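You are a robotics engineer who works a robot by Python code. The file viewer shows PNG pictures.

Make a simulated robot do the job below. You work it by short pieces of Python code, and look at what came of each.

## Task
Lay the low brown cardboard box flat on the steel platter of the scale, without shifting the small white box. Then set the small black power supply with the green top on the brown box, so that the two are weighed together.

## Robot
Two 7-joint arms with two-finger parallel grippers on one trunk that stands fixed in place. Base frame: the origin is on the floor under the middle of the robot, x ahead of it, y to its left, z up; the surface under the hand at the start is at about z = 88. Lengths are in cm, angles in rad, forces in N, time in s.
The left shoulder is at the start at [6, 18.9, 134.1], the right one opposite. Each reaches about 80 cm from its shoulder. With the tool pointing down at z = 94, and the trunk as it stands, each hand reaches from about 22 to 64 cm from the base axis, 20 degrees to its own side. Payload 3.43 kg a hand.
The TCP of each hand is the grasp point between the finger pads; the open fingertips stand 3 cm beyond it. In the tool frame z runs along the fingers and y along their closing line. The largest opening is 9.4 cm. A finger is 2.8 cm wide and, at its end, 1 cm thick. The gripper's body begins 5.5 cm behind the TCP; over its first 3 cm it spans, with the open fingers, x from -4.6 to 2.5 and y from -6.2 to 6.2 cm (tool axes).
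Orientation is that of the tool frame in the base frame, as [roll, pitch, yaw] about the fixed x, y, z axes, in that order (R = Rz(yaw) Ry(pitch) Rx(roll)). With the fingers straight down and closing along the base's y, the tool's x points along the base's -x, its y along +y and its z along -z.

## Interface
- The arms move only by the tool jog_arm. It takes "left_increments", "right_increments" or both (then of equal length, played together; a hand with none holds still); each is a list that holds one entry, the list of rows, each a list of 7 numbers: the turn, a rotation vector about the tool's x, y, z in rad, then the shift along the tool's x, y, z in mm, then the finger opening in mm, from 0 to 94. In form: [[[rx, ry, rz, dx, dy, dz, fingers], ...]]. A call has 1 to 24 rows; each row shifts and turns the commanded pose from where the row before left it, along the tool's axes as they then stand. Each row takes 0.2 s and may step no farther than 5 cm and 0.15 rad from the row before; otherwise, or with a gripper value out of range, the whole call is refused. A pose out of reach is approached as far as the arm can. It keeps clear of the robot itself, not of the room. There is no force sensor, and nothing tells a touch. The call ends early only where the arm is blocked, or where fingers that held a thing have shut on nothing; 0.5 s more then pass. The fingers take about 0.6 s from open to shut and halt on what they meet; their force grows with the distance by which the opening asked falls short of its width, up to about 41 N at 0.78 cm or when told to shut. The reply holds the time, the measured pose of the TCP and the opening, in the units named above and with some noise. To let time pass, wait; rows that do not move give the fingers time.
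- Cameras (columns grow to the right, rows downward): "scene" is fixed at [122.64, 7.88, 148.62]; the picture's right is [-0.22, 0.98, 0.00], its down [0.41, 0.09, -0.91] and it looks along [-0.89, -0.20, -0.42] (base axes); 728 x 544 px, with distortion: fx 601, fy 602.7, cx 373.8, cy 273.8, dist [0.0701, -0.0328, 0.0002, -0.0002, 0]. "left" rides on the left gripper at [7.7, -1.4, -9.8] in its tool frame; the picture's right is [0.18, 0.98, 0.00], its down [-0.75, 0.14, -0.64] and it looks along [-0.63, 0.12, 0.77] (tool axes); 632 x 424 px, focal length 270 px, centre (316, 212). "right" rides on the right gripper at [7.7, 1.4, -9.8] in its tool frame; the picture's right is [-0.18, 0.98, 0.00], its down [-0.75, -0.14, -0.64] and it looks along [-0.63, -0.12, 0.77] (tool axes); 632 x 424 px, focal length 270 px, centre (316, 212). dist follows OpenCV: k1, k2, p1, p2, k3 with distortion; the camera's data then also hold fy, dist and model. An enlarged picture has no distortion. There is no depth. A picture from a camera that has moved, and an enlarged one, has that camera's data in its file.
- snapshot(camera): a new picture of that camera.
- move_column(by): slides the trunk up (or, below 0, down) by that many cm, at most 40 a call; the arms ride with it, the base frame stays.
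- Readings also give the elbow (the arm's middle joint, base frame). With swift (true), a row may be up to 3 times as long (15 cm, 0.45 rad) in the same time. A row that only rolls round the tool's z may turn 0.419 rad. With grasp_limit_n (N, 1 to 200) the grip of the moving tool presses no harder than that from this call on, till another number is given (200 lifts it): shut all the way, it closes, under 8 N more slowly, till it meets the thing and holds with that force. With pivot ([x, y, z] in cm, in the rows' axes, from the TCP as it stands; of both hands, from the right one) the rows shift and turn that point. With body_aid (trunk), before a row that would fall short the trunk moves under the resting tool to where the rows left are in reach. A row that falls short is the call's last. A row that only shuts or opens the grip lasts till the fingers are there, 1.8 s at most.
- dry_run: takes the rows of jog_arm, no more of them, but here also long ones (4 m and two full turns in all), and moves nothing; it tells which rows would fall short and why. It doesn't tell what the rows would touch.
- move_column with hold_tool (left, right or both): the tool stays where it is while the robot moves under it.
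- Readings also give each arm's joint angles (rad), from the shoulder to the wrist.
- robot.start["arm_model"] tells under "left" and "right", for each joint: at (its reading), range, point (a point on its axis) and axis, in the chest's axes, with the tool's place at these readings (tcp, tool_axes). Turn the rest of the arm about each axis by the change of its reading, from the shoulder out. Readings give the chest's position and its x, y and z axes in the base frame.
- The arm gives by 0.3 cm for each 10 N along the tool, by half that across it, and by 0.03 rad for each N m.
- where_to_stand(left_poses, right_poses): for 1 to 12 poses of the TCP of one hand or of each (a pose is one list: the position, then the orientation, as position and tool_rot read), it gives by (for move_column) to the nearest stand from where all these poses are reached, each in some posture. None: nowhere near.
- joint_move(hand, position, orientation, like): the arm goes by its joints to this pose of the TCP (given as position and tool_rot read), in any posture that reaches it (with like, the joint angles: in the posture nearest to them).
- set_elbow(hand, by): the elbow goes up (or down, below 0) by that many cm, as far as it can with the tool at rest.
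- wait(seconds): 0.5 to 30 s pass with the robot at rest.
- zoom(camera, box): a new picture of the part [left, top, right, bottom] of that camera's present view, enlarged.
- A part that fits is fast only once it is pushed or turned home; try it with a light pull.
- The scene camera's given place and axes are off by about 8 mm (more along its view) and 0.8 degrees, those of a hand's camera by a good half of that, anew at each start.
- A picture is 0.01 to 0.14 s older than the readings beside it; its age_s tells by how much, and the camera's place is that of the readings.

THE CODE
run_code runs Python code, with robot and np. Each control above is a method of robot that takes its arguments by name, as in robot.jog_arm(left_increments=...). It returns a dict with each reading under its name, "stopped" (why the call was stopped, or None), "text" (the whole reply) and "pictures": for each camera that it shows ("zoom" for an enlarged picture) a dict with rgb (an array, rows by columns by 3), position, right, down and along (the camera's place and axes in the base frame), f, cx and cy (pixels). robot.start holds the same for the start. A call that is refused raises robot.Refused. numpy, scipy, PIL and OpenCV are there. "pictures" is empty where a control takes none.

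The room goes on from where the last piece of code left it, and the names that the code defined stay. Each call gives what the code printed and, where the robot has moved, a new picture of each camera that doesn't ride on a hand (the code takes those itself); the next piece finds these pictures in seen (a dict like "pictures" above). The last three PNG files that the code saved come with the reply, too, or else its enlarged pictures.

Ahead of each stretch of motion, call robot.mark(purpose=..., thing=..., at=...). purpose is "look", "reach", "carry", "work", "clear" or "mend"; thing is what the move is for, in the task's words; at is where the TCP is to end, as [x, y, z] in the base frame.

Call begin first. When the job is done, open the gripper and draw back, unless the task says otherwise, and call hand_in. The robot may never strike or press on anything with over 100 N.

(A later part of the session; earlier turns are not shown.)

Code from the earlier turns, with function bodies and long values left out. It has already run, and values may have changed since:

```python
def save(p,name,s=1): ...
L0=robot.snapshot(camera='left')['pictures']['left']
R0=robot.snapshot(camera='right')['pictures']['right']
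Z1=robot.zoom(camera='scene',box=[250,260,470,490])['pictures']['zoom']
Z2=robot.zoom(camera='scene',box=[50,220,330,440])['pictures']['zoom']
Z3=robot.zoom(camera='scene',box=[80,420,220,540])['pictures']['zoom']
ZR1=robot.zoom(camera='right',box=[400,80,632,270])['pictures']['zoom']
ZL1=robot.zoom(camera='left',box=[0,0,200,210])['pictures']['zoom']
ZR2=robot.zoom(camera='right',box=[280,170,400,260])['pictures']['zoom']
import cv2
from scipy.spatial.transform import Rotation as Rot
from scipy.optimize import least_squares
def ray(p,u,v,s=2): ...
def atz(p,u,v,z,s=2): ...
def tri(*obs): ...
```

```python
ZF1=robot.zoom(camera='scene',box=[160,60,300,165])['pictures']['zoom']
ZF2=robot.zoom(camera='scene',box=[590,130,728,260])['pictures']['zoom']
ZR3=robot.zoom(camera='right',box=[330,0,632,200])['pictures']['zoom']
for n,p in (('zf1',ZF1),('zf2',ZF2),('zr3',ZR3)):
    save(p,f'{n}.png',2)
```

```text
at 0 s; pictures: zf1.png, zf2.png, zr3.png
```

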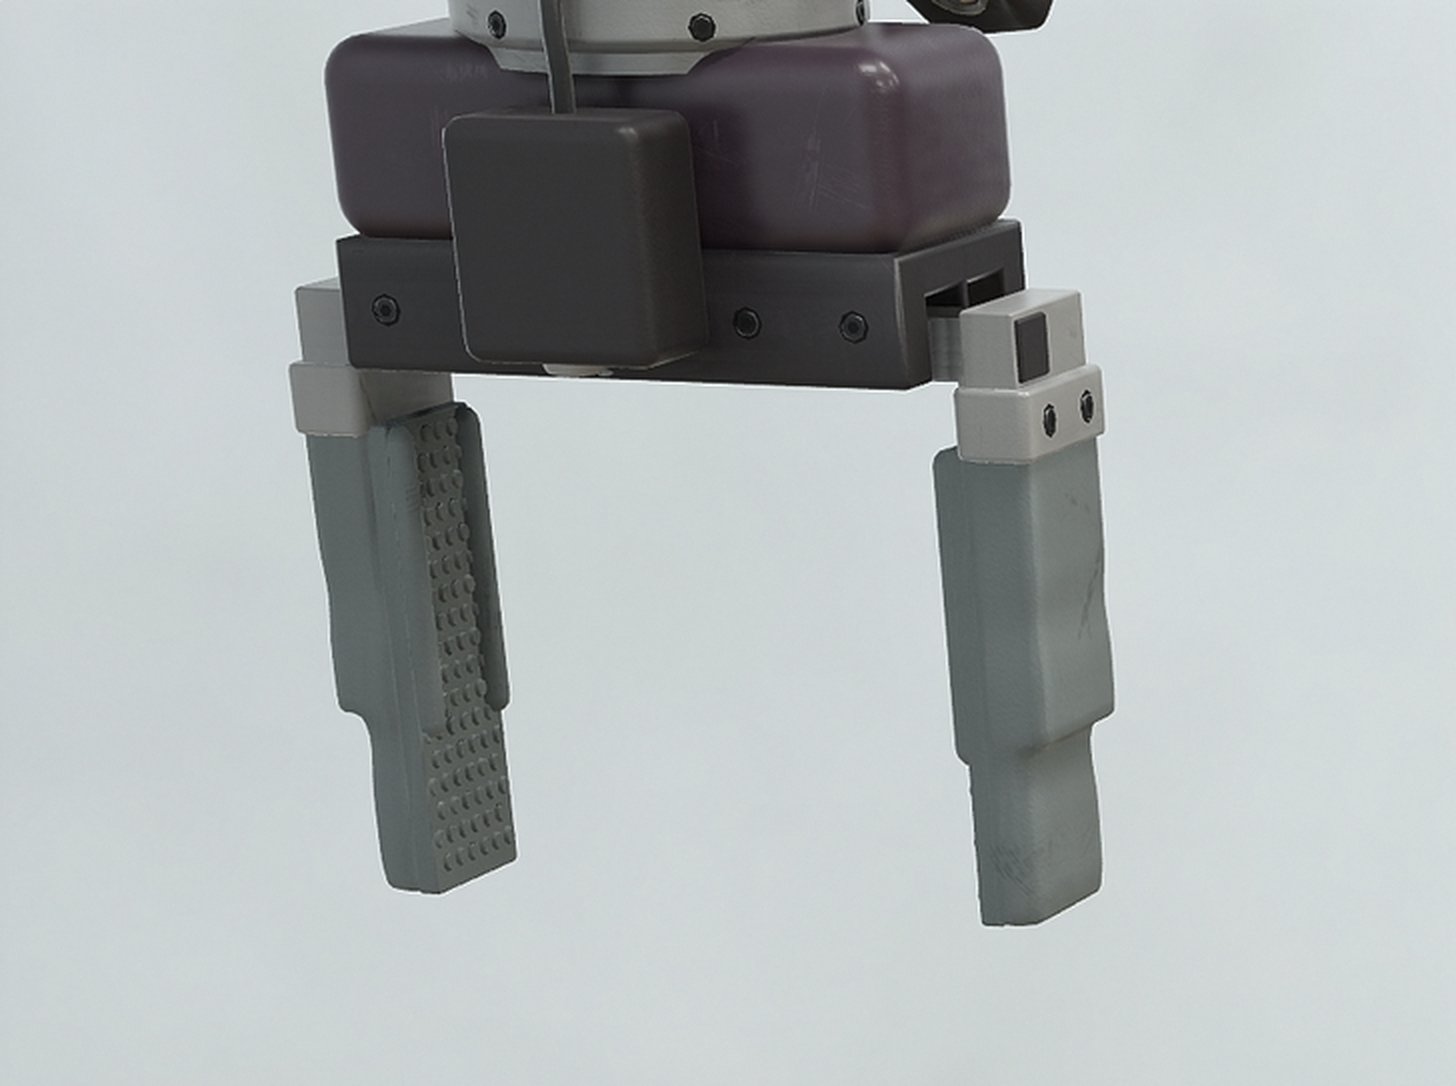

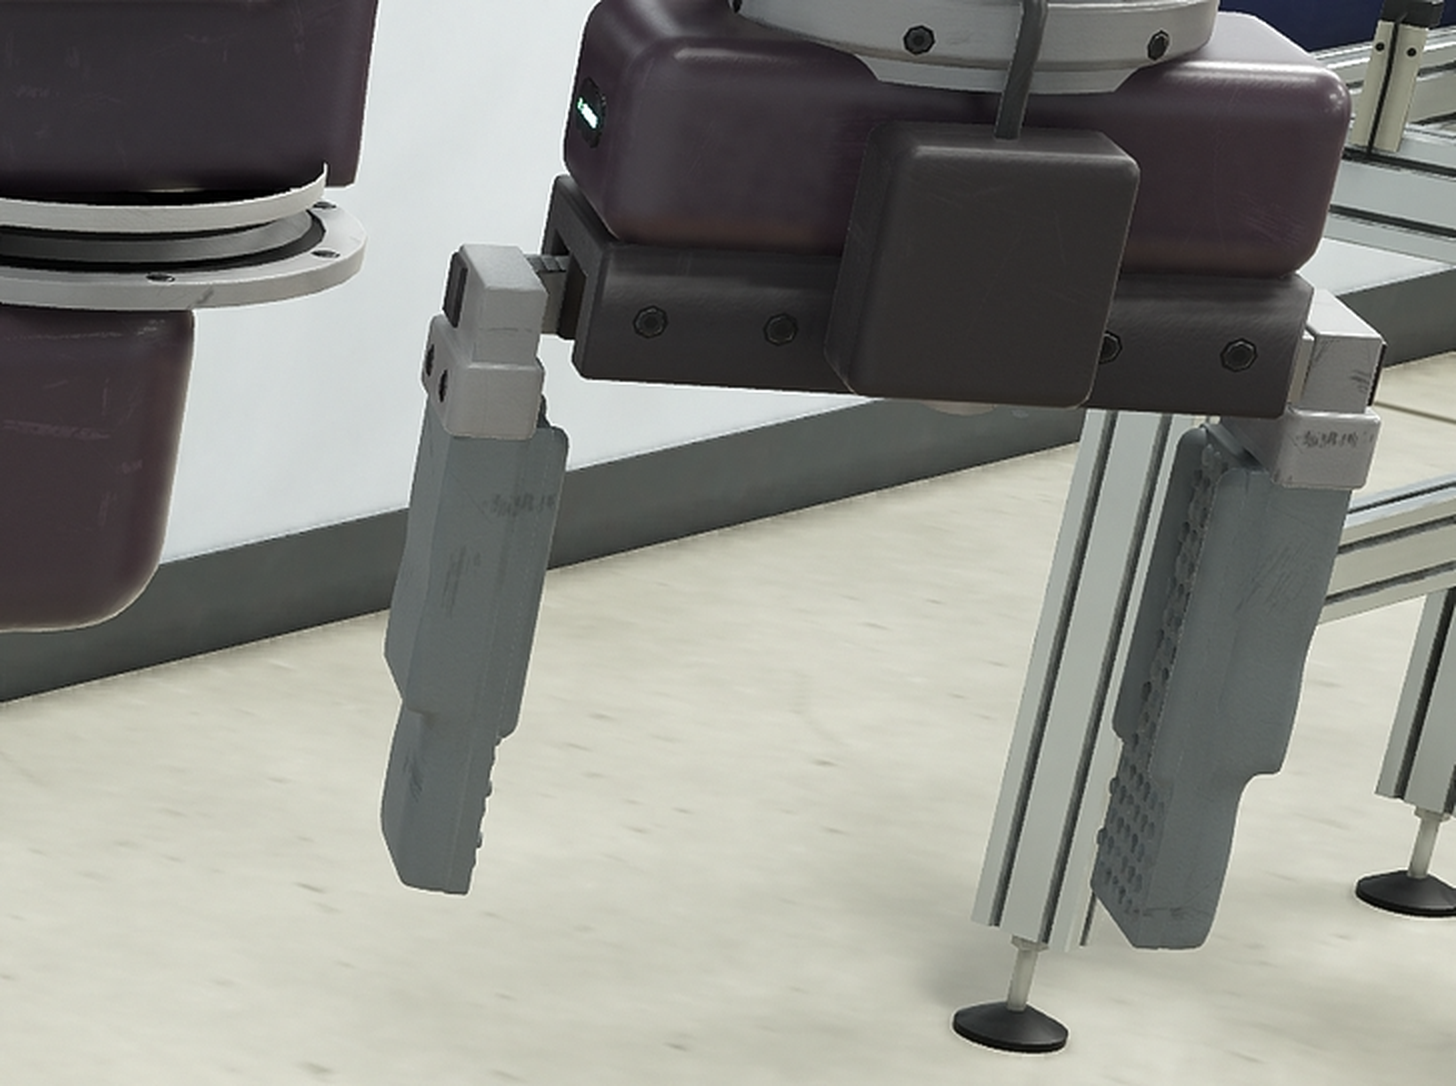

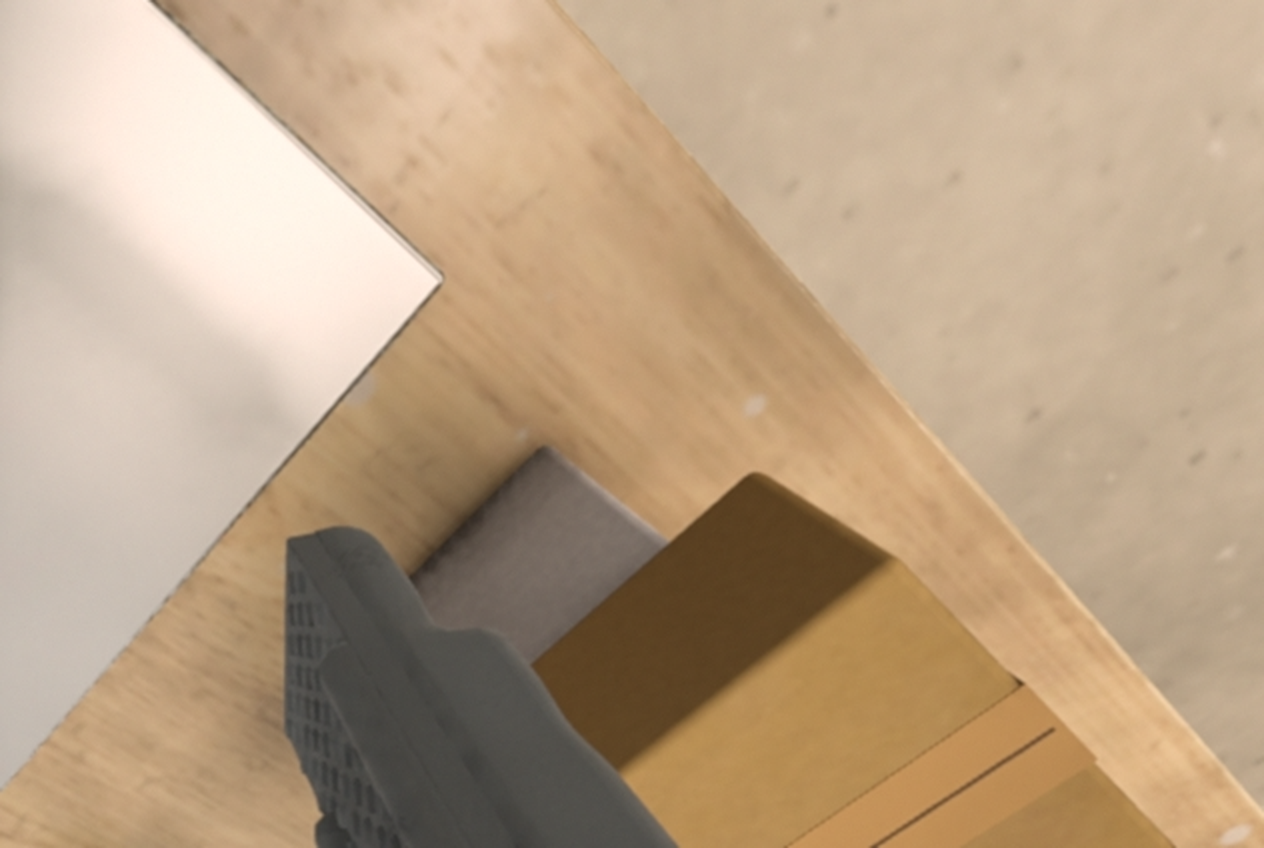

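```python
def Rm(rpy): return Rot.from_euler('xyz',rpy).as_matrix()
def camfix(p,e):
    Rc=np.array([p['right'],p['down'],p['along']],float).T
    return np.array(p['position'],float)+Rc@e[:3], Rc@Rot.from_rotvec(e[3:]).as_matrix()
def proj(p,X,e=np.zeros(6),s=2):
    o,Rc=camfix(p,e); q=Rc.T@(np.array(X)-o); x,y=q[0]/q[2],q[1]/q[2]
    if 'dist' in p:
        k1,k2,p1,p2,k3=p['dist'];r2=x*x+y*y;f=1+k1*r2+k2*r2*r2
        x,y=x*f+2*p1*x*y+p2*(r2+2*x*x),y*f+p1*(r2+2*y*y)+2*p2*x*y
    u=p['f']*x+p['cx'];v=p.get('fy',p['f'])*y+p['cy']
    return np.array([(u+.5)*s-.5,(v+.5)*s-.5])
def boxpt(b,i,j,z):
    # b: cx,cy,yaw,len(u),wid(v); u ~ (+x,+y), v ~ (-x,+y)
    c,s=np.cos(b[2]),np.sin(b[2])
    return np.array([b[0]+c*i*b[3]/2-s*j*b[4]/2,b[1]+s*i*b[3]/2+c*j*b[4]/2,z])
st=robot.start
TL0=(np.array(st['left_position']),Rm(st['left_tool_rot']));TR0=(np.array(st['right_position']),Rm(st['right_tool_rot']))
P0=dict(es=np.zeros(6),el=np.zeros(6),er=np.zeros(6),brown=np.array([50,-12,0.78,18,16.]),bz=np.array([102,108.8]),white=np.array([50,-12,0.78,13,9.]),tz=np.array([88.]),
        plat=np.array([33,-46,0.78,35,35.]),pz=np.array([93.6]),fin=np.array([1.1,4.75,3.0]),ps=np.array([67.6,-36,0.28,1.2,92.4]),
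        t1=np.array([44.93,-6.31,108.84]),t2=np.array([42.99,-7.89,108.8]),t3=np.array([46.5,-4.4,108.8]),sp=np.array([41.5,-5.]))
def fin(T,i,j): return lambda P:T[0]+T[1]@(P['fin']*[i,j,1])
def br(i,j,k): return lambda P:boxpt(P['brown'],i,j,P['bz'][k])
def wh(i,j): return lambda P:boxpt(P['white'],i,j,P['tz'][0])
def pl(i,j): return lambda P:boxpt(P['plat'],i,j,P['pz'][0])
def scr(k): return lambda P:np.array([P['ps'][0]+k*P['ps'][3]*np.cos(P['ps'][2]),P['ps'][1]+k*P['ps'][3]*np.sin(P['ps'][2]),P['ps'][4]])
def fr(n): return lambda P:P[n]
spot=lambda P:np.r_[P['sp'],P['tz']]
OBS=[('es',ZF1,fin(TR0,-1,-1),441,893,4),('es',ZF1,fin(TR0,1,-1),517,858,4),('es',ZF1,fin(TR0,-1,1),982,925,4),
('es',ZF2,fin(TL0,-1,-1),468,894,4),('es',ZF2,fin(TL0,-1,1),1135,946,4),('es',ZF2,fin(TL0,1,1),1092,886,4),
('el',L0,fin(TL0,1,-1),441,265,3),('el',L0,fin(TL0,-1,-1),445,358,4),('el',L0,fin(TL0,1,1),818,329,3),('el',L0,fin(TL0,-1,1),781,408,3),
('er',R0,fin(TR0,1,-1),442,321,3),('er',R0,fin(TR0,-1,-1),478,398,3),('er',R0,fin(TR0,1,1),797,257,3),('er',R0,fin(TR0,-1,1),798,350,4),
('es',Z1,br(-1,-1,1),300,181,4),('es',Z1,br(-1,1,1),738,65,4),('es',Z1,br(1,1,1),1083,299,4),('es',Z1,br(1,-1,1),594,460,4),
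('es',Z1,br(-1,-1,0),317,387,4),('es',Z1,br(1,-1,0),598,692,4),('es',Z1,br(1,1,0),1073,521,4),
('er',ZR1,br(-1,1,1),870,234,4),('er',ZR1,br(-1,1,0),722,142,4),('er',ZR1,br(1,1,1),1176,554,4),
('el',ZL1,br(1,1,0),254,497,4),('el',ZL1,br(1,1,1),45,612,5),
('es',Z1,wh(1,-1),655,1016,4),('es',Z1,wh(1,1),922,901,4),('es',Z1,wh(-1,-1),461,781,4),('er',ZR1,wh(-1,1),497,114,4),('el',ZL1,wh(1,1),413,338,4),
('es',Z2,pl(1,-1),409,870,4),('es',Z2,pl(-1,-1),224,423,4),('es',Z2,pl(-1,1),1050,238,3),('er',ZR2,pl(1,-1),342,406,4),('er',R0,pl(-1,-1),280,250,3),('er',ZR3,pl(1,1),444,281,3),
('es',Z1,fr('t1'),895,172,2),('er',ZR1,fr('t1'),1040,421,2),('es',Z1,fr('t2'),858,141,2),('er',ZR1,fr('t2'),1007,373,2),('es',Z1,fr('t3'),946,203,2),('er',ZR1,fr('t3'),1085,454,2),
('es',Z1,spot,965,725,2),('er',ZR1,spot,721,75,2),('el',ZL1,spot,320,45,2)]
for k,a,b in zip(range(-2,3),[(718,267),(695,321),(671,377),(647,435),(623,495)],[(758,568),(776,599),(793,629),(810,658),(826,687)]):
    OBS+= [('es',Z3,scr(k),*a,4),('er',ZR2,scr(k),*b,3)]
PRI=[lambda P:P['es']/np.array([.5,.5,.8,.009,.009,.009]),lambda P:P['el']/np.array([.3,.3,.4,.005,.005,.005]),lambda P:P['er']/np.array([.3,.3,.4,.005,.005,.005]),
     lambda P:(P['fin']-[1.2,4.75,3.0])/np.array([.3,.15,.15])]
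def solve(P0,OBS,PRI,show=True):
    keys=list(P0);sz=[len(P0[k]) for k in keys];ix=np.cumsum([0]+sz)
    un=lambda x:{k:x[ix[i]:ix[i+1]] for i,k in enumerate(keys)}
    def res(x):
        P=un(x)
        return np.concatenate([(proj(p,f(P),P[e])-[u,v])/sg for e,p,f,u,v,sg in OBS]+[np.atleast_1d(g(P)) for g in PRI])
    r=least_squares(res,np.concatenate([P0[k] for k in keys]),loss='soft_l1',f_scale=1.5)
    P=un(r.x);sd=un(np.sqrt(np.diag(np.linalg.pinv(r.jac.T@r.jac))))
    if show:
        for k in keys: print(k,np.array2string(P[k],precision=3),'+-',np.array2string(sd[k],precision=3))
        print(np.round(np.linalg.norm(r.fun[:2*len(OBS)].reshape(-1,2),axis=1),1))
    return P
P=solve(P0,OBS,PRI)
```

```text
es [-0.035 -1.146  0.121  0.005 -0.008 -0.008] +- [0.313 0.272 0.116 0.003 0.003 0.001]
el [ 0.035  0.016  0.3   -0.001  0.     0.001] +- [0.066 0.112 0.159 0.004 0.003 0.003]
er [-0.027  0.236 -0.289 -0.     0.004  0.002] +- [0.068 0.113 0.142 0.003 0.003 0.003]
brown [ 49.657 -12.626   0.788  18.862  15.812] +- [0.101 0.08  0.004 0.12  0.089]
bz [102.743 109.962] +- [0.178 0.168]
white [ 49.749 -12.579   0.786  13.104   9.776] +- [0.142 0.099 0.009 0.173 0.139]
tz [87.886] +- [0.188]
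plat [ 32.007 -45.825   0.784  34.807  34.701] +- [0.151 0.115 0.004 0.234 0.132]
pz [94.802] +- [0.196]
fin [1.359 4.799 3.092] +- [0.032 0.027 0.144]
ps [ 67.164 -36.167   0.283   1.207  93.559] +- [0.104 0.126 0.013 0.02  0.19 ]
t1 [ 44.209  -7.138 110.199] +- [0.115 0.077 0.164]
t2 [ 42.314  -8.719 110.179] +- [0.111 0.075 0.163]
t3 [ 45.774  -5.251 110.133] +- [0.119 0.08  0.165]
sp [41.674 -4.753] +- [0.133 0.077]
[0.4 0.1 0.6 0.3 0.2 0.4 0.3 0.3 0.3 0.2 0.1 0.1 0.3 0.7 0.3 1.4 1.2 0.5 1.  0.3 0.5 0.9 1.3 0.5 0.6 0.9 0.4 0.2 0.5 0.5 0.8 0.4 0.1 0.9 0.3 0.4 0.7
 0.  0.  0.2 0.1 0.  0.  0.2 0.2 0.3 0.1 0.1 0.1 0.1 0.2 0.1 0.1 0.1 0.2 0.1]
at 0 s; pictures: none, as the robot has not moved
```

```python
from scipy.spatial.transform import Slerp
from scipy.interpolate import PchipInterpolator, CubicSpline
def Rside(yaw,pitch=0.):
    z=np.array([np.cos(yaw)*np.cos(pitch),np.sin(yaw)*np.cos(pitch),-np.sin(pitch)])
    x=np.array([np.sin(yaw),-np.cos(yaw),0]);return np.c_[x,np.cross(z,x),z]
def Rtop(yaw,tilt=0.):
    z=np.array([np.cos(yaw)*np.sin(tilt),np.sin(yaw)*np.sin(tilt),-np.cos(tilt)])
    y=np.array([-np.sin(yaw),np.cos(yaw),0]);return np.c_[np.cross(y,z),y,z]
def pose6(p,R): return [float(a) for a in p]+[float(a) for a in Rot.from_matrix(R).as_euler('xyz')]
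def torows(p0,R0_,seq):
    rows=[];p=np.array(p0,float);R=R0_
    for q,Q,g in seq:
        rows.append([float(a) for a in np.r_[Rot.from_matrix(R.T@Q).as_rotvec(),R.T@(np.array(q)-p)*10,g]]);p=np.array(q);R=Q
    return rows
last=robot.start
def cur(h): return np.array(last[h+'_position'],float),Rm(last[h+'_tool_rot'])
U=np.array([np.cos(.787),np.sin(.787),0]);V=np.array([-U[1],U[0],0]);Zv=np.array([0,0,1.])
bc=np.r_[P['brown'][:2],P['bz'].mean()]
edge=bc+V*P['brown'][4]/2
pg=edge+V*0.5; Rg=Rside(.787-np.pi/2)
corner=boxpt(P['plat'],1,1,P['pz'][0]);print('edge',edge,'corner',corner)
pp=corner+[0,3.5,3.6];Rp=Rside(-np.pi/2)
print([ (round(atz(ZR3,*a,87.9)@V,1)) for a in [(555,0),(1210,755)]])
poses=[pose6(pg+V*8,Rg),pose6(pg,Rg),pose6(pg+[0,0,3],Rg),pose6(pp,Rp),pose6(pp+[0,4,0],Rp),pose6(pp+[0,-16,5],Rp)]
print(robot.where_to_stand(left_poses=poses)['text'])
for q in poses: print(np.array(q),robot.where_to_stand(left_poses=[q])['text'])
p0,R0_=cur('left')
seq=[(pg+V*8,Rg,94),(pg,Rg,94),(pg+[0,0,3],Rg,94),(pp+[0,0,11],Rp,94),(pp,Rp,94),(pp+[0,4,0],Rp,94),(pp+[0,4,5],Rp,94),(pp+[0,-16,5],Rp,94)]
print(robot.dry_run(left_increments=[torows(p0,R0_,seq)]))
for t in (0.3,0.5,0.6,0.7):
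    print(t,robot.where_to_stand(right_poses=[pose6([66.5,-36.4,92],Rtop(.283,t)),pose6([32,-43,106],Rtop(-.3,t))])['text'])
```

```text
edge [ 44.06  -7.04 106.35] corner [ 32.09 -21.25  94.8 ]
[np.float64(-29.2), np.float64(-29.6)]
by: -10.0
[ 38.04  -1.04 106.35  -1.57   0.    -2.35] by: 0.0
[ 43.7   -6.69 106.35  -1.57   0.    -2.35] by: 0.0
[ 43.7   -6.69 109.35  -1.57   0.    -2.35] by: 0.0
[ 32.09 -17.75  98.4   -1.57   0.    -3.14] by: 0.0
[ 32.09 -13.75  98.4   -1.57   0.    -3.14] by: 0.0
[ 32.09 -33.75 103.4   -1.57   0.    -3.14] by: -10.0
{'stopped': None, 'text': 'left hand would fall short: row 1, 2, 3, 4, 5, 6, 7, 8 (row 1: joint 3, 6 at its end (1 is at the shoulder); short by 11.4 cm and 0.593 rad; another posture of the arm reaches the last pose; with body_aid the robot looks for a place from which the rows are in reach)', 'left hand would fall short': 'row 1, 2, 3, 4, 5, 6, 7, 8 (row 1: joint 3, 6 at its end (1 is at the shoulder); short by 11.4 cm and 0.593 rad; another posture of the arm reaches the last pose; with body_aid the robot looks for a place from which the rows are in reach)', 'pictures': {}}
0.3 by: None
0.5 by: -20.0
0.6 by: -20.0
0.7 by: -20.0
at 0 s; pictures: scene
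```

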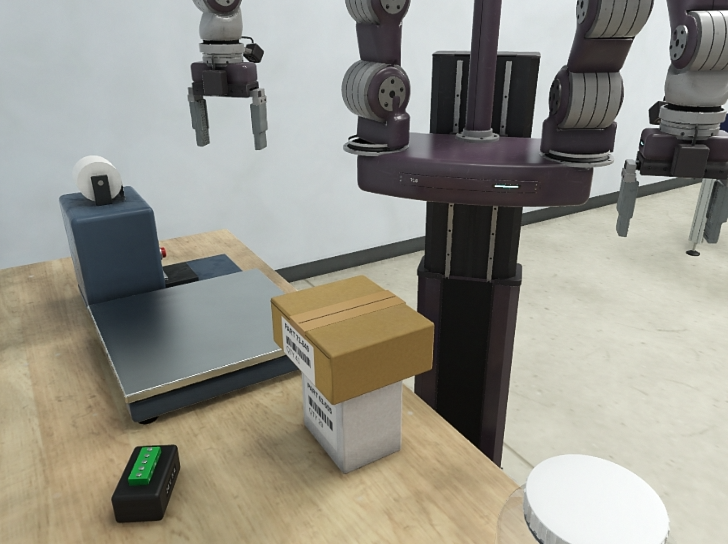

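```python
AM=robot.start['arm_model']
CH0=np.array(st['chest position']);CA=np.array(st['chest axes']).T
def fk(h,q,dz=0.,pts=False):
    m=AM[h];R=np.eye(3);t=np.zeros(3);J=[]
    for i in range(7):
        a=np.array(m['axis'][i]);a=a/np.linalg.norm(a);c=np.array(m['point'][i])
        J.append(R@c+t)
        Ri=Rot.from_rotvec(a*(q[i]-m['at'][i])).as_matrix()
        t=R@(c-Ri@c)+t;R=R@Ri
    o=CH0+[0,0,dz]
    p=CA@(R@np.array(m['tcp'])+t)+o;Q=Rot.from_matrix(CA@R@np.array(m['tool_axes']).T).as_matrix()
    return (p,Q,[CA@j+o for j in J]) if pts else (p,Q)
def ik(h,p,R,q0,dz=0.,w=0.02):
    rg=np.array(AM[h]['range'])
    def res(q):
        a,B=fk(h,q,dz);return np.r_[a-p,20*Rot.from_matrix(B.T@R).as_rotvec(),w*(q-q0)]
    r=least_squares(res,np.clip(q0,rg[:,0]+.031,rg[:,1]-.031),bounds=(rg[:,0]+.03,rg[:,1]-.03))
    return r.x,float(np.linalg.norm(r.fun[:6]))
print(fk('left',st['left_joint angles']))
for dz in (0,-5,-10,-15):
    q=np.array([-.3,.6,0,2.2,0,-1.4,-1.5]);print('dz',dz)
    for a,B,g in seq:
        q,e=ik('left',a,B,q,dz);J=fk('left',q,dz,True)[2];print(a,q,round(e,2),'elb',J[3],'wr',J[5])
for dz in (0,-5,-10,-15,-20):
  for t in (0.4,0.5,0.6,0.7,0.8):
    q,e=ik('right',np.array([66.3,-36.4,92]),Rtop(.283,t),np.array([.4,1.2,.3,.5,0,0.3,0]),dz);print(dz,t,q,round(e,2))
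```

```text
(array([ 40.52,  27.9 , 124.61]), array([[-1.,  0.,  0.],
       [ 0.,  1.,  0.],
       [-0.,  0., -1.]]))
dz 0
[ 38.04  -1.04 106.35] [-0.3   1.09  0.88  1.63 -0.53 -1.98  1.34] 0.0 elb [ 32.08  10.77 132.12] wr [ 23.51  13.42 106.36]
[ 43.7   -6.69 106.35] [-0.45  1.11  0.74  1.52 -0.35 -1.79  1.49] 0.0 elb [ 31.69   6.58 133.49] wr [ 29.18   7.78 106.36]
[ 43.7   -6.69 109.35] [-0.45  1.    0.75  1.62 -0.35 -1.78  1.5 ] 0.0 elb [ 31.56   6.64 136.5 ] wr [ 29.18   7.78 109.36]
[ 32.09 -17.75 109.4 ] [-0.55  1.04  0.66  1.5  -1.02 -1.6   1.52] 0.0 elb [ 30.62   3.66 136.63] wr [ 32.08   2.75 109.41]
[ 32.09 -17.75  98.4 ] [-0.55  1.47  0.56  1.16 -1.02 -1.59  1.53] 0.0 elb [ 30.18   3.93 125.59] wr [32.08  2.75 98.41]
[ 32.09 -13.75  98.4 ] [-0.43  1.45  0.6   1.2  -1.14 -1.62  1.47] 0.0 elb [ 31.57   7.   125.68] wr [32.08  6.75 98.41]
[ 32.09 -13.75 103.4 ] [-0.43  1.26  0.64  1.37 -1.14 -1.63  1.45] 0.0 elb [ 32.24   6.69 130.68] wr [ 32.08   6.75 103.41]
[ 32.09 -33.75 103.4 ] [-0.89  1.47  0.36  1.01 -0.71 -1.34  1.76] 0.0 elb [ 25.    -4.55 128.27] wr [ 32.08 -13.25 103.41]
dz -5
[ 38.04  -1.04 106.35] [-0.3   0.92  0.87  1.82 -0.53 -1.98  1.34] 0.0 elb [ 32.08  10.77 132.12] wr [ 23.51  13.42 106.36]
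[ 43.7   -6.69 106.35] [-0.45  0.94  0.73  1.69 -0.35 -1.78  1.5 ] 0.0 elb [ 31.48   6.68 133.51] wr [ 29.18   7.78 106.36]
[ 43.7   -6.69 109.35] [-0.45  0.84  0.72  1.78 -0.34 -1.76  1.5 ] 0.0 elb [ 30.95   6.93 136.56] wr [ 29.18   7.78 109.36]
[ 32.09 -17.75 109.4 ] [-0.55  0.89  0.63  1.66 -1.02 -1.59  1.54] 0.0 elb [ 30.05   4.01 136.58] wr [ 32.08   2.75 109.41]
[ 32.09 -17.75  98.4 ] [-0.55  1.28  0.59  1.35 -1.02 -1.61  1.5 ] 0.0 elb [ 30.92   3.47 125.65] wr [32.08  2.75 98.41]
[ 32.09 -13.75  98.4 ] [-0.43  1.26  0.63  1.39 -1.14 -1.63  1.45] 0.0 elb [ 32.34   6.64 125.68] wr [32.08  6.75 98.41]
[ 32.09 -13.75 103.4 ] [-0.43  1.08  0.65  1.55 -1.14 -1.63  1.44] 0.0 elb [ 32.37   6.63 130.68] wr [ 32.08   6.75 103.41]
[ 32.09 -33.75 103.4 ] [-0.89  1.29  0.39  1.18 -0.7  -1.36  1.75] 0.0 elb [ 25.28  -4.88 128.46] wr [ 32.08 -13.25 103.41]
dz -10
[ 38.04  -1.04 106.35] [-0.3   0.8   0.75  2.06 -0.53 -1.98  1.34] 0.0 elb [ 32.08  10.77 132.12] wr [ 23.51  13.42 106.36]
[ 43.7   -6.69 106.35] [-0.45  0.83  0.6   1.91 -0.34 -1.77  1.5 ] 0.0 elb [ 31.16   6.83 133.54] wr [ 29.18   7.78 106.36]
[ 43.7   -6.69 109.35] [-0.45  0.73  0.58  1.99 -0.34 -1.73  1.51] 0.0 elb [ 30.19   7.29 136.61] wr [ 29.18   7.78 109.36]
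[ 32.09 -17.75 109.4 ] [-0.55  0.79  0.5   1.86 -1.02 -1.57  1.56] 0.0 elb [ 29.31   4.46 136.49] wr [ 32.08   2.75 109.41]
[ 32.09 -17.75  98.4 ] [-0.55  1.15  0.51  1.58 -1.02 -1.62  1.48] 0.0 elb [ 31.47   3.13 125.67] wr [32.08  2.75 98.41]
[ 32.09 -13.75  98.4 ] [-0.43  1.14  0.55  1.62 -1.14 -1.64  1.42] 0.0 elb [ 32.96   6.35 125.66] wr [32.08  6.75 98.41]
[ 32.09 -13.75 103.4 ] [-0.43  0.97  0.55  1.77 -1.14 -1.63  1.45] 0.0 elb [ 32.35   6.63 130.68] wr [ 32.08   6.75 103.41]
[ 32.09 -33.75 103.4 ] [-0.89  1.16  0.32  1.39 -0.7  -1.36  1.75] 0.0 elb [ 25.31  -4.93 128.48] wr [ 32.08 -13.25 103.41]
dz -15
[ 38.04  -1.04 106.35] [-0.3   0.78  0.47  2.35 -0.53 -1.98  1.34] 0.0 elb [ 32.08  10.77 132.12] wr [ 23.51  13.42 106.36]
[ 43.7   -6.69 106.35] [-0.45  0.81  0.33  2.19 -0.34 -1.75  1.51] 0.0 elb [ 30.64   7.08 133.58] wr [ 29.18   7.78 106.36]
[ 43.7   -6.69 109.35] [-0.45  0.71  0.3   2.25 -0.34 -1.69  1.53] 0.0 elb [ 29.13   7.8  136.63] wr [ 29.18   7.77 109.36]
[ 32.09 -17.75 109.4 ] [-0.55  0.77  0.23  2.11 -1.02 -1.55  1.6 ] 0.0 elb [ 28.28   5.1  136.31] wr [ 32.08   2.75 109.41]
[ 32.09 -17.75  98.4 ] [-0.55  1.11  0.28  1.87 -1.02 -1.63  1.47] 0.0 elb [ 31.85   2.9  125.68] wr [32.08  2.75 98.41]
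[ 32.09 -13.75  98.4 ] [-0.43  1.09  0.32  1.92 -1.14 -1.65  1.4 ] 0.0 elb [ 33.44   6.13 125.64] wr [32.08  6.75 98.41]
[ 32.09 -13.75 103.4 ] [-0.43  0.93  0.3   2.04 -1.14 -1.63  1.45] 0.0 elb [ 32.14   6.73 130.68] wr [ 32.08   6.75 103.41]
[ 32.09 -33.75 103.4 ] [-0.89  1.12  0.11  1.63 -0.7  -1.35  1.76] 0.0 elb [ 25.1   -4.67 128.34] wr [ 32.08 -13.25 103.41]
0 0.4 [ 0.36  1.97 -0.21  0.34  0.35  0.71 -0.86] 1.22
0 0.5 [ 0.38  1.99 -0.21  0.34  0.49  0.66 -0.99] 0.44
0 0.6 [ 0.4   1.9   0.03  0.19  0.64  0.63 -1.13] 0.0
0 0.7 [ 0.42  1.84  0.24  0.06  0.83  0.6  -1.31] 0.0
0 0.8 [ 0.44  1.8   0.33  0.06  1.08  0.57 -1.56] 0.0
-5 0.4 [ 0.36  1.75 -0.03  0.33  0.34  0.79 -0.84] 0.0
-5 0.5 [ 0.38  1.57  0.31  0.25  0.49  0.67 -1.  ] 0.0
-5 0.6 [ 0.4   1.52  0.52  0.06  0.63  0.65 -1.12] 0.0
-5 0.7 [ 0.42  1.47  0.63  0.06  0.85  0.58 -1.34] 0.0
-5 0.8 [ 0.44  1.45  0.69  0.06  1.1   0.56 -1.58] 0.0
-10 0.4 [ 0.36  1.42  0.26  0.41  0.35  0.76 -0.86] 0.0
-10 0.5 [ 0.38  1.31  0.48  0.33  0.5   0.67 -1.  ] 0.0
-10 0.6 [ 0.4   1.26  0.71  0.13  0.63  0.65 -1.11] 0.0
-10 0.7 [ 0.42  1.23  0.83  0.06  0.81  0.61 -1.29] 0.0
-10 0.8 [ 0.44  1.21  0.89  0.06  1.05  0.58 -1.52] 0.0
-15 0.4 [ 0.36  1.24  0.33  0.5   0.34  0.77 -0.85] 0.0
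-15 0.5 [ 0.38  1.13  0.53  0.44  0.49  0.68 -0.99] 0.0
-15 0.6 [ 0.4   1.06  0.77  0.27  0.62  0.65 -1.11] 0.0
-15 0.7 [ 0.42  1.05  0.95  0.06  0.76  0.65 -1.22] 0.0
-15 0.8 [ 0.44  1.02  1.03  0.06  0.97  0.61 -1.43] 0.0
-20 0.4 [ 0.36  1.12  0.34  0.57  0.32  0.82 -0.83] 0.0
-20 0.5 [ 0.38  1.01  0.52  0.55  0.46  0.72 -0.96] 0.0
-20 0.6 [ 0.4   0.92  0.75  0.41  0.61  0.67 -1.09] 0.0
-20 0.7 [ 0.42  0.87  0.98  0.17  0.73  0.68 -1.18] 0.0
-20 0.8 [ 0.44  0.86  1.11  0.06  0.89  0.65 -1.32] 0.0
at 0 s; pictures: none, as the robot has not moved
```

```python
def sm(x): x=np.clip(x,0,1);return x*x*(3-2*x)
def ease(n,a=0.25):
    t=(np.arange(n)+.5)/n;v=np.minimum(1,np.minimum(t,1-t)/a);return np.cumsum(v)/v.sum()
def chk(rows):
    r=np.array(rows);print(len(r),'rows; max turn %.3f max step %.1f'%(np.linalg.norm(r[:,:3],axis=1).max(),np.linalg.norm(r[:,3:6],axis=1).max()))
shL=np.array([5.95,18.9])
p0,R0_=cur('left');pre=pg+V*5.5
def bez(a,b,c,d,s): return (1-s)**3*a+3*(1-s)**2*s*b+3*(1-s)*s*s*c+s**3*d
a0=np.arctan2(*(p0[:2]-shL)[::-1])
seq1=[]
for s in ease(19,.22):
    p=bez(p0,p0+(pre-p0)/3,pre+np.array([-2.5,9,3.]),pre,s)
    az=np.arctan2(*(p[:2]-shL)[::-1]);w=sm((s-.5)/.5);az=(1-w)*az+w*(.787-np.pi/2)
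    roll=(1-s)*a0+s*(-np.pi/2)
    seq1.append((p,Rtop(az,s*np.pi/2)@Rot.from_rotvec([0,0,roll]).as_matrix(),94))
print(Rot.from_matrix(seq1[-1][1].T@Rg).magnitude())
rows=torows(p0,R0_,seq1);chk(rows)
q=np.array(st['left_joint angles'])
for a,B,g in seq1:
    q,e=ik('left',a,B,q);print(a,q,round(e,2))
print(robot.dry_run(left_increments=[rows])['text'])
print(robot.dry_run(left_increments=[torows(p0,R0_,seq1+[(pg,Rg,94),(pp+[0,0,11],Rp,94),(pp,Rp,94),(pp+[0,4,5],Rp,94),(pp+[0,-16,5],Rp,94)])])['text'])
```

```text
2.303328157969851e-16
19 rows; max turn 0.164 max step 25.9
[ 40.73  27.59 124.32] [ 0.25  0.4  -0.05  2.06 -0.    0.72 -0.24] 0.0
[ 40.7   26.85 123.88] [ 0.23  0.38 -0.04  2.1  -0.    0.65 -0.19] 0.0
[ 40.63  25.6  123.11] [ 0.19  0.35 -0.02  2.16 -0.    0.53 -0.12] 0.0
[ 40.5   23.83 122.  ] [ 0.14  0.31  0.02  2.24  0.    0.36 -0.02] 0.0
[ 40.3   21.7  120.63] [0.08 0.29 0.08 2.33 0.   0.14 0.11] 0.0
[ 40.06  19.56 119.22] [ 0.02  0.28  0.14  2.4  -0.   -0.09  0.23] 0.0
[ 39.81  17.42 117.8 ] [-0.04  0.29  0.22  2.45 -0.   -0.34  0.35] 0.0
[ 39.56  15.27 116.37] [-0.11  0.33  0.31  2.47 -0.   -0.59  0.48] 0.0
[ 39.33  13.13 114.96] [-0.17  0.39  0.41  2.45 -0.   -0.85  0.6 ] 0.0
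[ 39.12  11.   113.59] [-0.23  0.46  0.52  2.41 -0.01 -1.09  0.72] 0.0
[ 38.96   8.89 112.26] [-0.25  0.55  0.62  2.34 -0.08 -1.3   0.81] 0.0
[ 38.87   6.81 111.01] [-0.24  0.65  0.69  2.24 -0.2  -1.48  0.87] 0.0
[ 38.85   4.76 109.83] [-0.22  0.75  0.73  2.13 -0.33 -1.61  0.93] 0.0
[ 38.92   2.75 108.76] [-0.22  0.86  0.75  2.02 -0.43 -1.7   1.01] 0.0
[ 39.1    0.79 107.8 ] [-0.25  0.96  0.75  1.91 -0.49 -1.79  1.11] 0.0
[ 39.35  -0.81 107.1 ] [-0.29  1.05  0.74  1.81 -0.5  -1.86  1.22] 0.0
[ 39.58  -1.93 106.66] [-0.32  1.11  0.73  1.74 -0.49 -1.92  1.31] 0.0
[ 39.75  -2.59 106.43] [-0.35  1.15  0.72  1.7  -0.47 -1.95  1.37] 0.0
[ 39.81  -2.81 106.35] [-0.36  1.16  0.72  1.69 -0.46 -1.96  1.39] 0.0
every row is in reach
every row is in reach
at 0 s; pictures: scene
```

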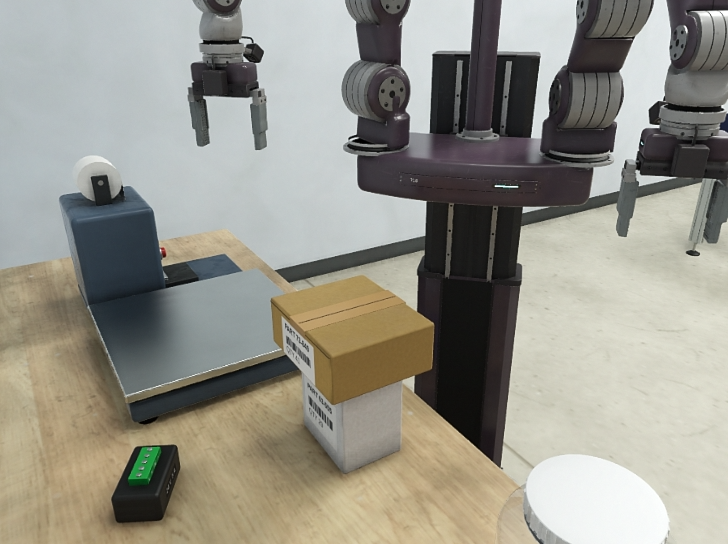

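```python
t1=robot.dry_run(left_increments=[[[0,0,1.5,0,-300,0,94]]])['text'];t2=robot.dry_run(left_increments=[[[0,0,-1.5,0,-300,0,94]]])['text']
t3=robot.dry_run(left_increments=[[[0,0,0,-300,0,0,94]]])['text']
print(t1,'|',t2,'|',t3)
seq1=[]
for s in ease(22,.2):
    p=bez(p0,p0+(pre-p0)/3,pre+np.array([-2.0,9,3.]),pre,s)
    az=np.arctan2(*(p[:2]-shL)[::-1]);w=sm((s-.5)/.5);az=(1-w)*az+w*(.787-np.pi/2)
    roll=(1-s)*a0+s*(-np.pi/2)
    seq1.append((p,Rtop(az,s*np.pi/2)@Rot.from_rotvec([0,0,roll]).as_matrix(),94))
rows=torows(p0,R0_,seq1);chk(rows)
t4=robot.dry_run(left_increments=[rows])['text'];print(t4)
if all('every row' in t for t in (t1,t2,t4)):
    robot.mark(purpose='reach',thing='low brown cardboard box',at=[float(a) for a in pg])
    last=robot.jog_arm(left_increments=[rows]);print(last['text'],last['stopped'],last['pictures'].keys())
    L1=robot.snapshot(camera='left')['pictures']['left'];save(L1,'l1.png',2)
    Z4=robot.zoom(camera='scene',box=[300,230,520,395])['pictures']['zoom'];save(Z4,'z4.png',2)
    ZR4=robot.zoom(camera='right',box=[420,40,632,220])['pictures']['zoom'];save(ZR4,'zr4.png',2)
```

```text
every row is in reach | every row is in reach | left hand would fall short: row 1 (row 1: joint 6 at its end (1 is at the shoulder); short by 19.6 cm and 0.0 rad; no clear posture reaches the last pose from here; with body_aid the robot looks for a place from which the rows are in reach)
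22 rows; max turn 0.138 max step 21.8
every row is in reach
t: 5.5
left_position: [39.7, -2.72, 106.4]
left_tool_rot: [-1.571, 0.0, -2.352]
left_opening: 9.42
left_joint angles: [-0.356, 1.005, 0.969, 1.525, -0.452, -1.899, 1.417]
left_elbow: [30.96, 9.5, 132.89]
right_position: [27.1, -39.23, 129.77]
right_tool_rot: [3.139, -0.002, 3.142]
right_opening: 9.38
right_joint angles: [0.766, 0.07, 0.038, 2.157, 0.0, 0.878, -0.766]
right_elbow: [10.58, -23.19, 165.03]
left joints allow a turn about the tool's z of: [4.538, -1.571]
trunk travel left (down, up): [-91.3, 7.7]
chest position: [0.21, -0.13, 133.69]
chest axes: [[1.0, 0.0, -0.001], [0.0, 1.0, 0.0009], [0.001, -0.0009, 1.0]] None dict_keys([])
at 6 s; pictures: scene, l1.png, z4.png, zr4.png
```

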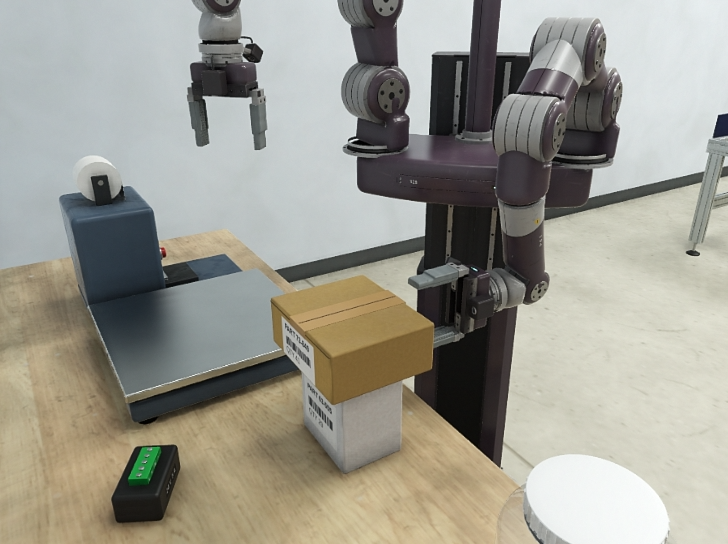

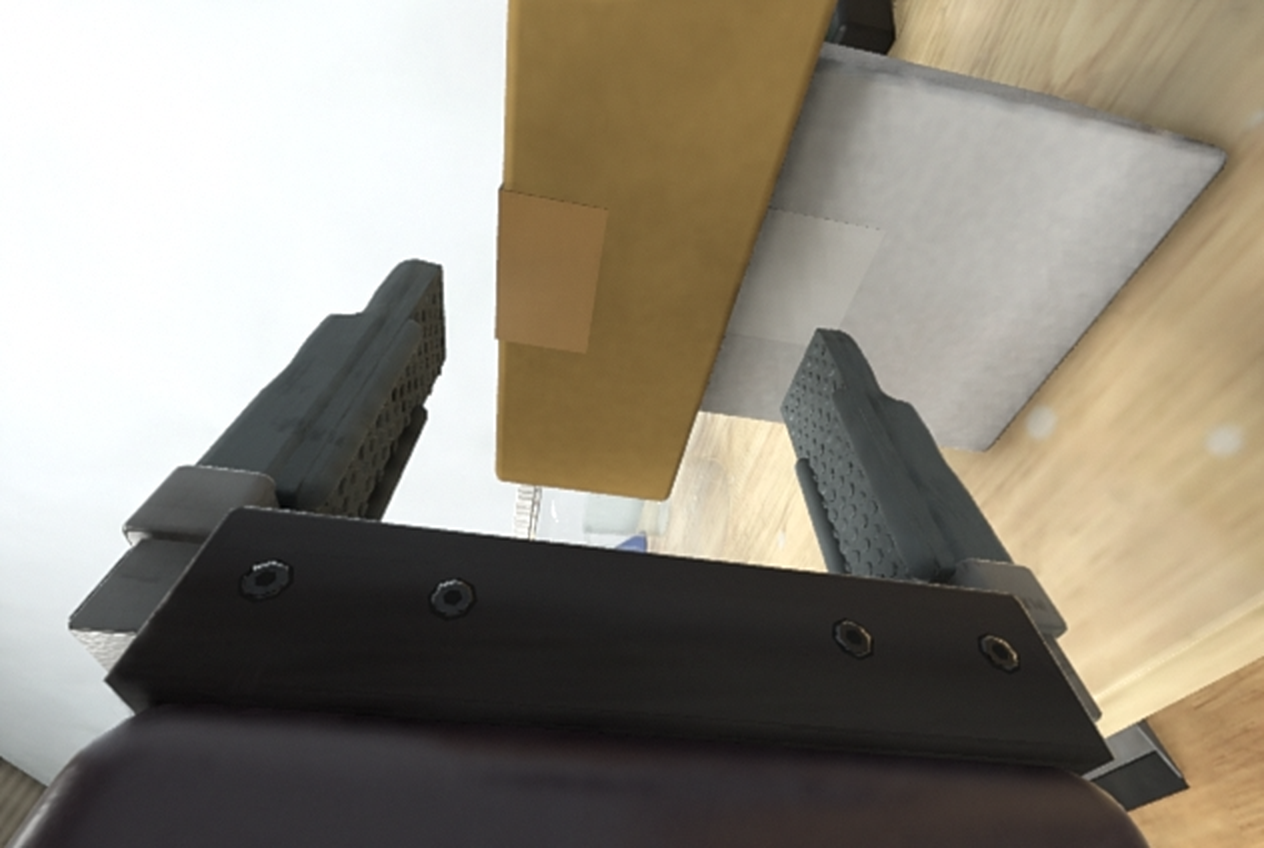

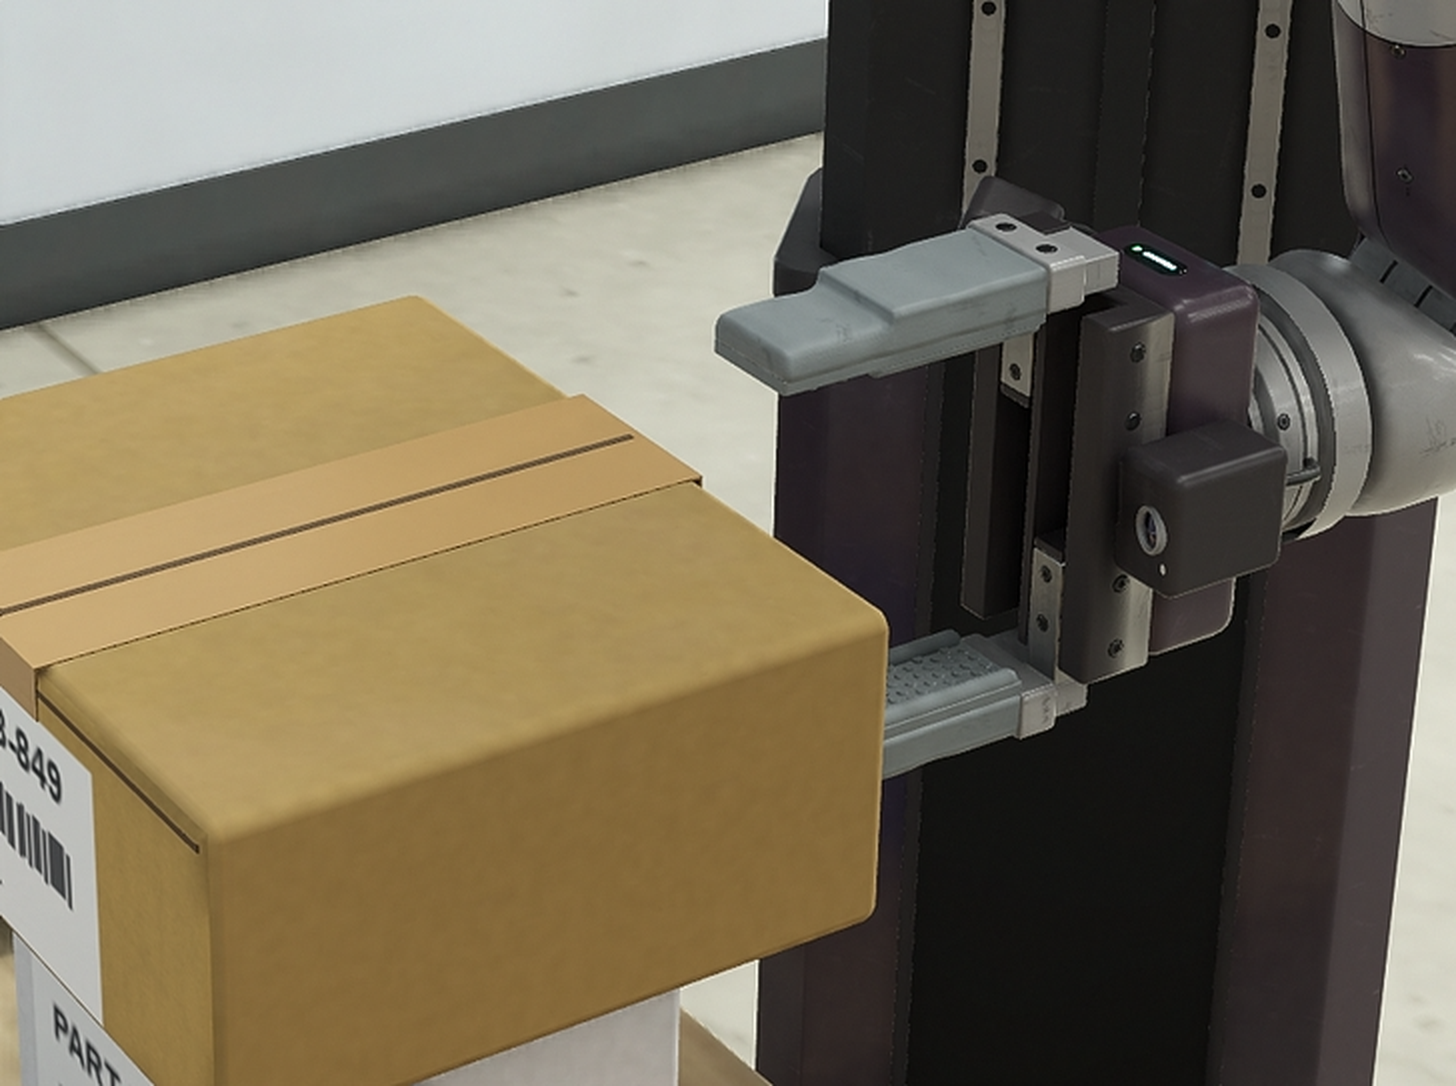

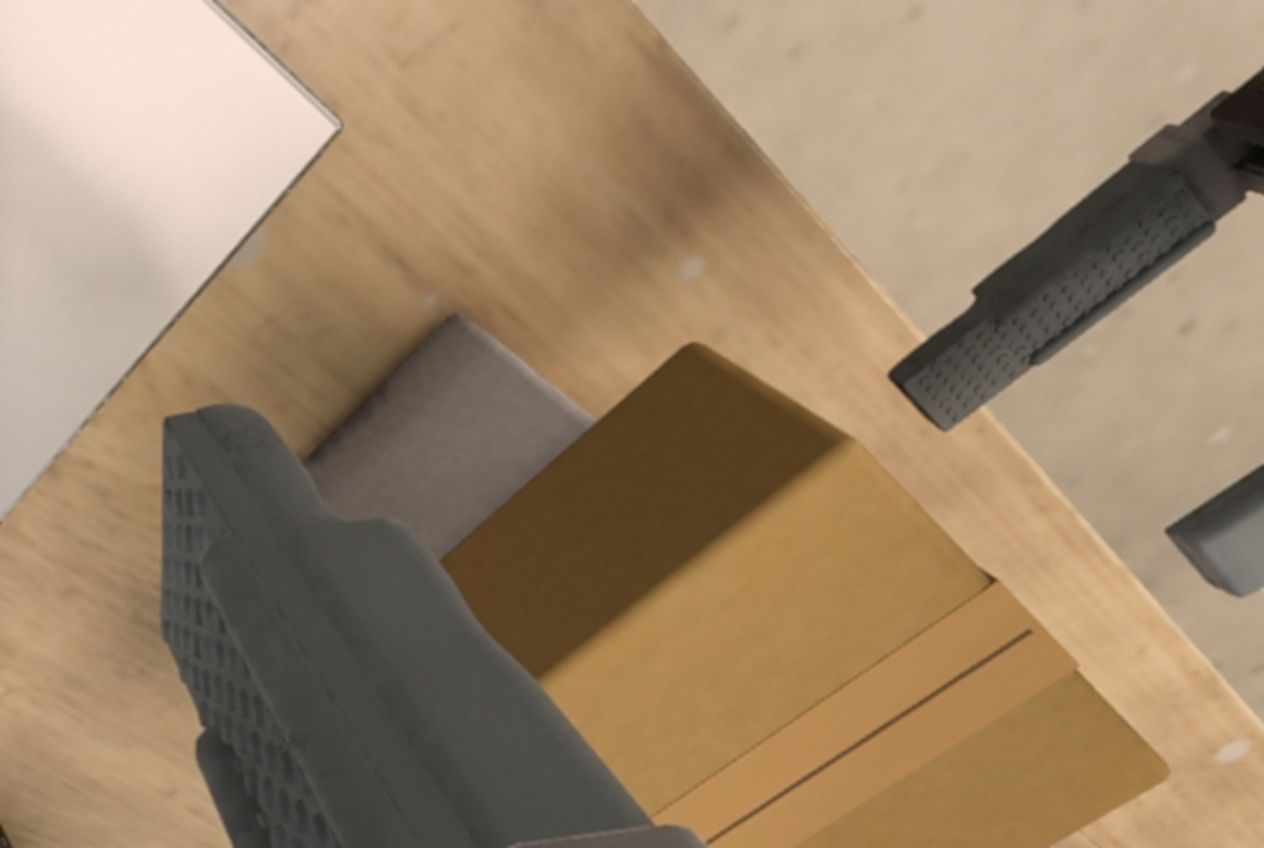

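```python
TL1=cur('left')
OBS+=[('es',Z4,fin(TL1,1,-1),715,350,4),('es',Z4,fin(TL1,-1,-1),784,394,4),
('er',ZR4,fin(TL1,1,-1),1166,531,3),('er',ZR4,fin(TL1,-1,1),946,431,3),('er',ZR4,fr('t1'),1031,631,2),('er',ZR4,fr('t2'),995,580,2),('er',ZR4,fr('t3'),1077,668,2),
('el',L1,fr('t2'),499,186,2),('el',L1,fr('t3'),496,339,2),('el',L1,br(1,1,1),496,480,3),('el',L1,br(1,1,0),668,502,3),
('el',L1,wh(-1,1),1229,157,4),('el',L1,wh(1,1),987,452,3),('el',L1,spot,1224,440,2)]
def edgeres(e,p,fa,fb,u,v,sg):
    def g(P):
        a=proj(p,fa(P),P[e]);b=proj(p,fb(P),P[e]);d=(b-a)/np.linalg.norm(b-a)
        return (d[0]*(v-a[1])-d[1]*(u-a[0]))/sg
    return g
PRI+=[edgeres('el',L1,br(-1,1,0),br(1,1,0),837,0,3),edgeres('el',L1,br(-1,1,0),br(1,1,0),769,207,3),edgeres('el',L1,br(-1,1,1),br(1,1,1),507,5,3)]
P=solve(P,OBS,PRI)
bc=np.r_[P['brown'][:2],P['bz'].mean()];wc=np.r_[P['white'][:2],0]
print('brown edge v',bc@V+P['brown'][4]/2,'u',bc@U,'z',bc[2],'white face v',wc@V+P['white'][4]/2,'tcp',TL1[0]@U,TL1[0]@V)
```

```text
es [ 0.52  -1.103  0.275  0.006 -0.013 -0.009] +- [0.259 0.231 0.083 0.003 0.003 0.001]
el [ 0.074  0.002  0.35  -0.002 -0.001  0.002] +- [0.056 0.07  0.084 0.003 0.002 0.002]
er [-0.121  0.283 -0.358 -0.002  0.01   0.002] +- [0.068 0.081 0.107 0.003 0.002 0.002]
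brown [ 49.647 -12.434   0.793  18.809  15.826] +- [0.081 0.059 0.004 0.118 0.088]
bz [102.896 110.167] +- [0.056 0.056]
white [ 49.748 -12.396   0.79   12.998   9.782] +- [0.101 0.076 0.008 0.116 0.134]
tz [88.11] +- [0.078]
plat [ 32.112 -45.678   0.788  34.813  34.662] +- [0.144 0.109 0.003 0.249 0.129]
pz [94.987] +- [0.123]
fin [1.347 4.773 3.008] +- [0.03  0.024 0.051]
ps [ 67.235 -35.84    0.288   1.207  93.764] +- [0.093 0.098 0.013 0.02  0.095]
t1 [ 44.211  -6.984 110.349] +- [0.078 0.064 0.06 ]
t2 [ 42.344  -8.534 110.305] +- [0.069 0.054 0.049]
t3 [ 45.821  -5.068 110.291] +- [0.079 0.056 0.05 ]
sp [41.637 -4.548] +- [0.086 0.069]
[0.6 0.4 0.6 0.2 0.7 0.4 0.7 0.6 0.4 0.5 0.4 0.3 0.6 1.1 0.6 1.3 0.8 0.8 0.8 0.2 0.7 1.4 1.6 0.4 0.8 1.4 0.6 0.2 0.6 0.9 0.7 0.4 0.2 0.9 0.1 1.  0.5
 0.3 2.2 0.8 1.6 0.6 2.4 1.6 0.7 0.2 0.2 0.2 0.1 0.1 0.1 0.1 0.  0.1 0.3 0.3 1.  1.1 0.9 1.3 1.3 2.6 1.9 0.8 0.6 0.6 0.4 0.2 0.4 0.6]
brown edge v -36.02745568612915 u 26.243104834187324 z 106.53108850146032 white face v -39.09349453241853 tcp 26.10072740026512 -30.03731727663191
at 6 s; pictures: none, as the robot has not moved
```

```python
def line(h,p1,R1,g,n,a=.35,start=None):
    p0,R0_=start or cur(h);sl=Slerp([0,1],Rot.from_matrix([R0_,R1]))
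    return [(p0+(np.array(p1)-p0)*s,sl(min(s,1)).as_matrix(),g) for s in ease(n,a)]
def go(h,seq,extra=[],**kw):
    global last
    rows=torows(*cur(h),seq)+extra;chk(rows)
    last=robot.jog_arm(**{h+'_increments':[rows]},**kw)
    print({k:v for k,v in last.items() if k.startswith(h) or k in('t','stopped','chest position')})
    return last
pg=U*26.24+V*(-35.65)+Zv*106.6;Rg=Rside(.79-np.pi/2)
go('left',line('left',pg,Rg,94,6))
L2=robot.snapshot(camera='left')['pictures']['left'];save(L2,'l2.png',2)
Z5=robot.zoom(camera='scene',box=[250,260,470,490])['pictures']['zoom'];save(Z5,'z5.png',2)
print(cur('left')[0]@U,cur('left')[0]@V)
```

```text
6 rows; max turn 0.000 max step 14.4
{'stopped': None, 't': 7.2, 'left_position': [43.71, -6.58, 106.42], 'left_tool_rot': [-1.569, 0.0, -2.352], 'left_opening': 9.42, 'left_joint angles': [-0.44, 1.025, 0.871, 1.449, -0.349, -1.763, 1.503], 'left_elbow': [31.09, 7.22, 133.6], "left joints allow a turn about the tool's z of": [4.538, -1.396], 'chest position': [0.22, -0.14, 133.69]}
26.19787917602484 -35.60241040545435
at 7 s; pictures: scene, l2.png, z5.png
```

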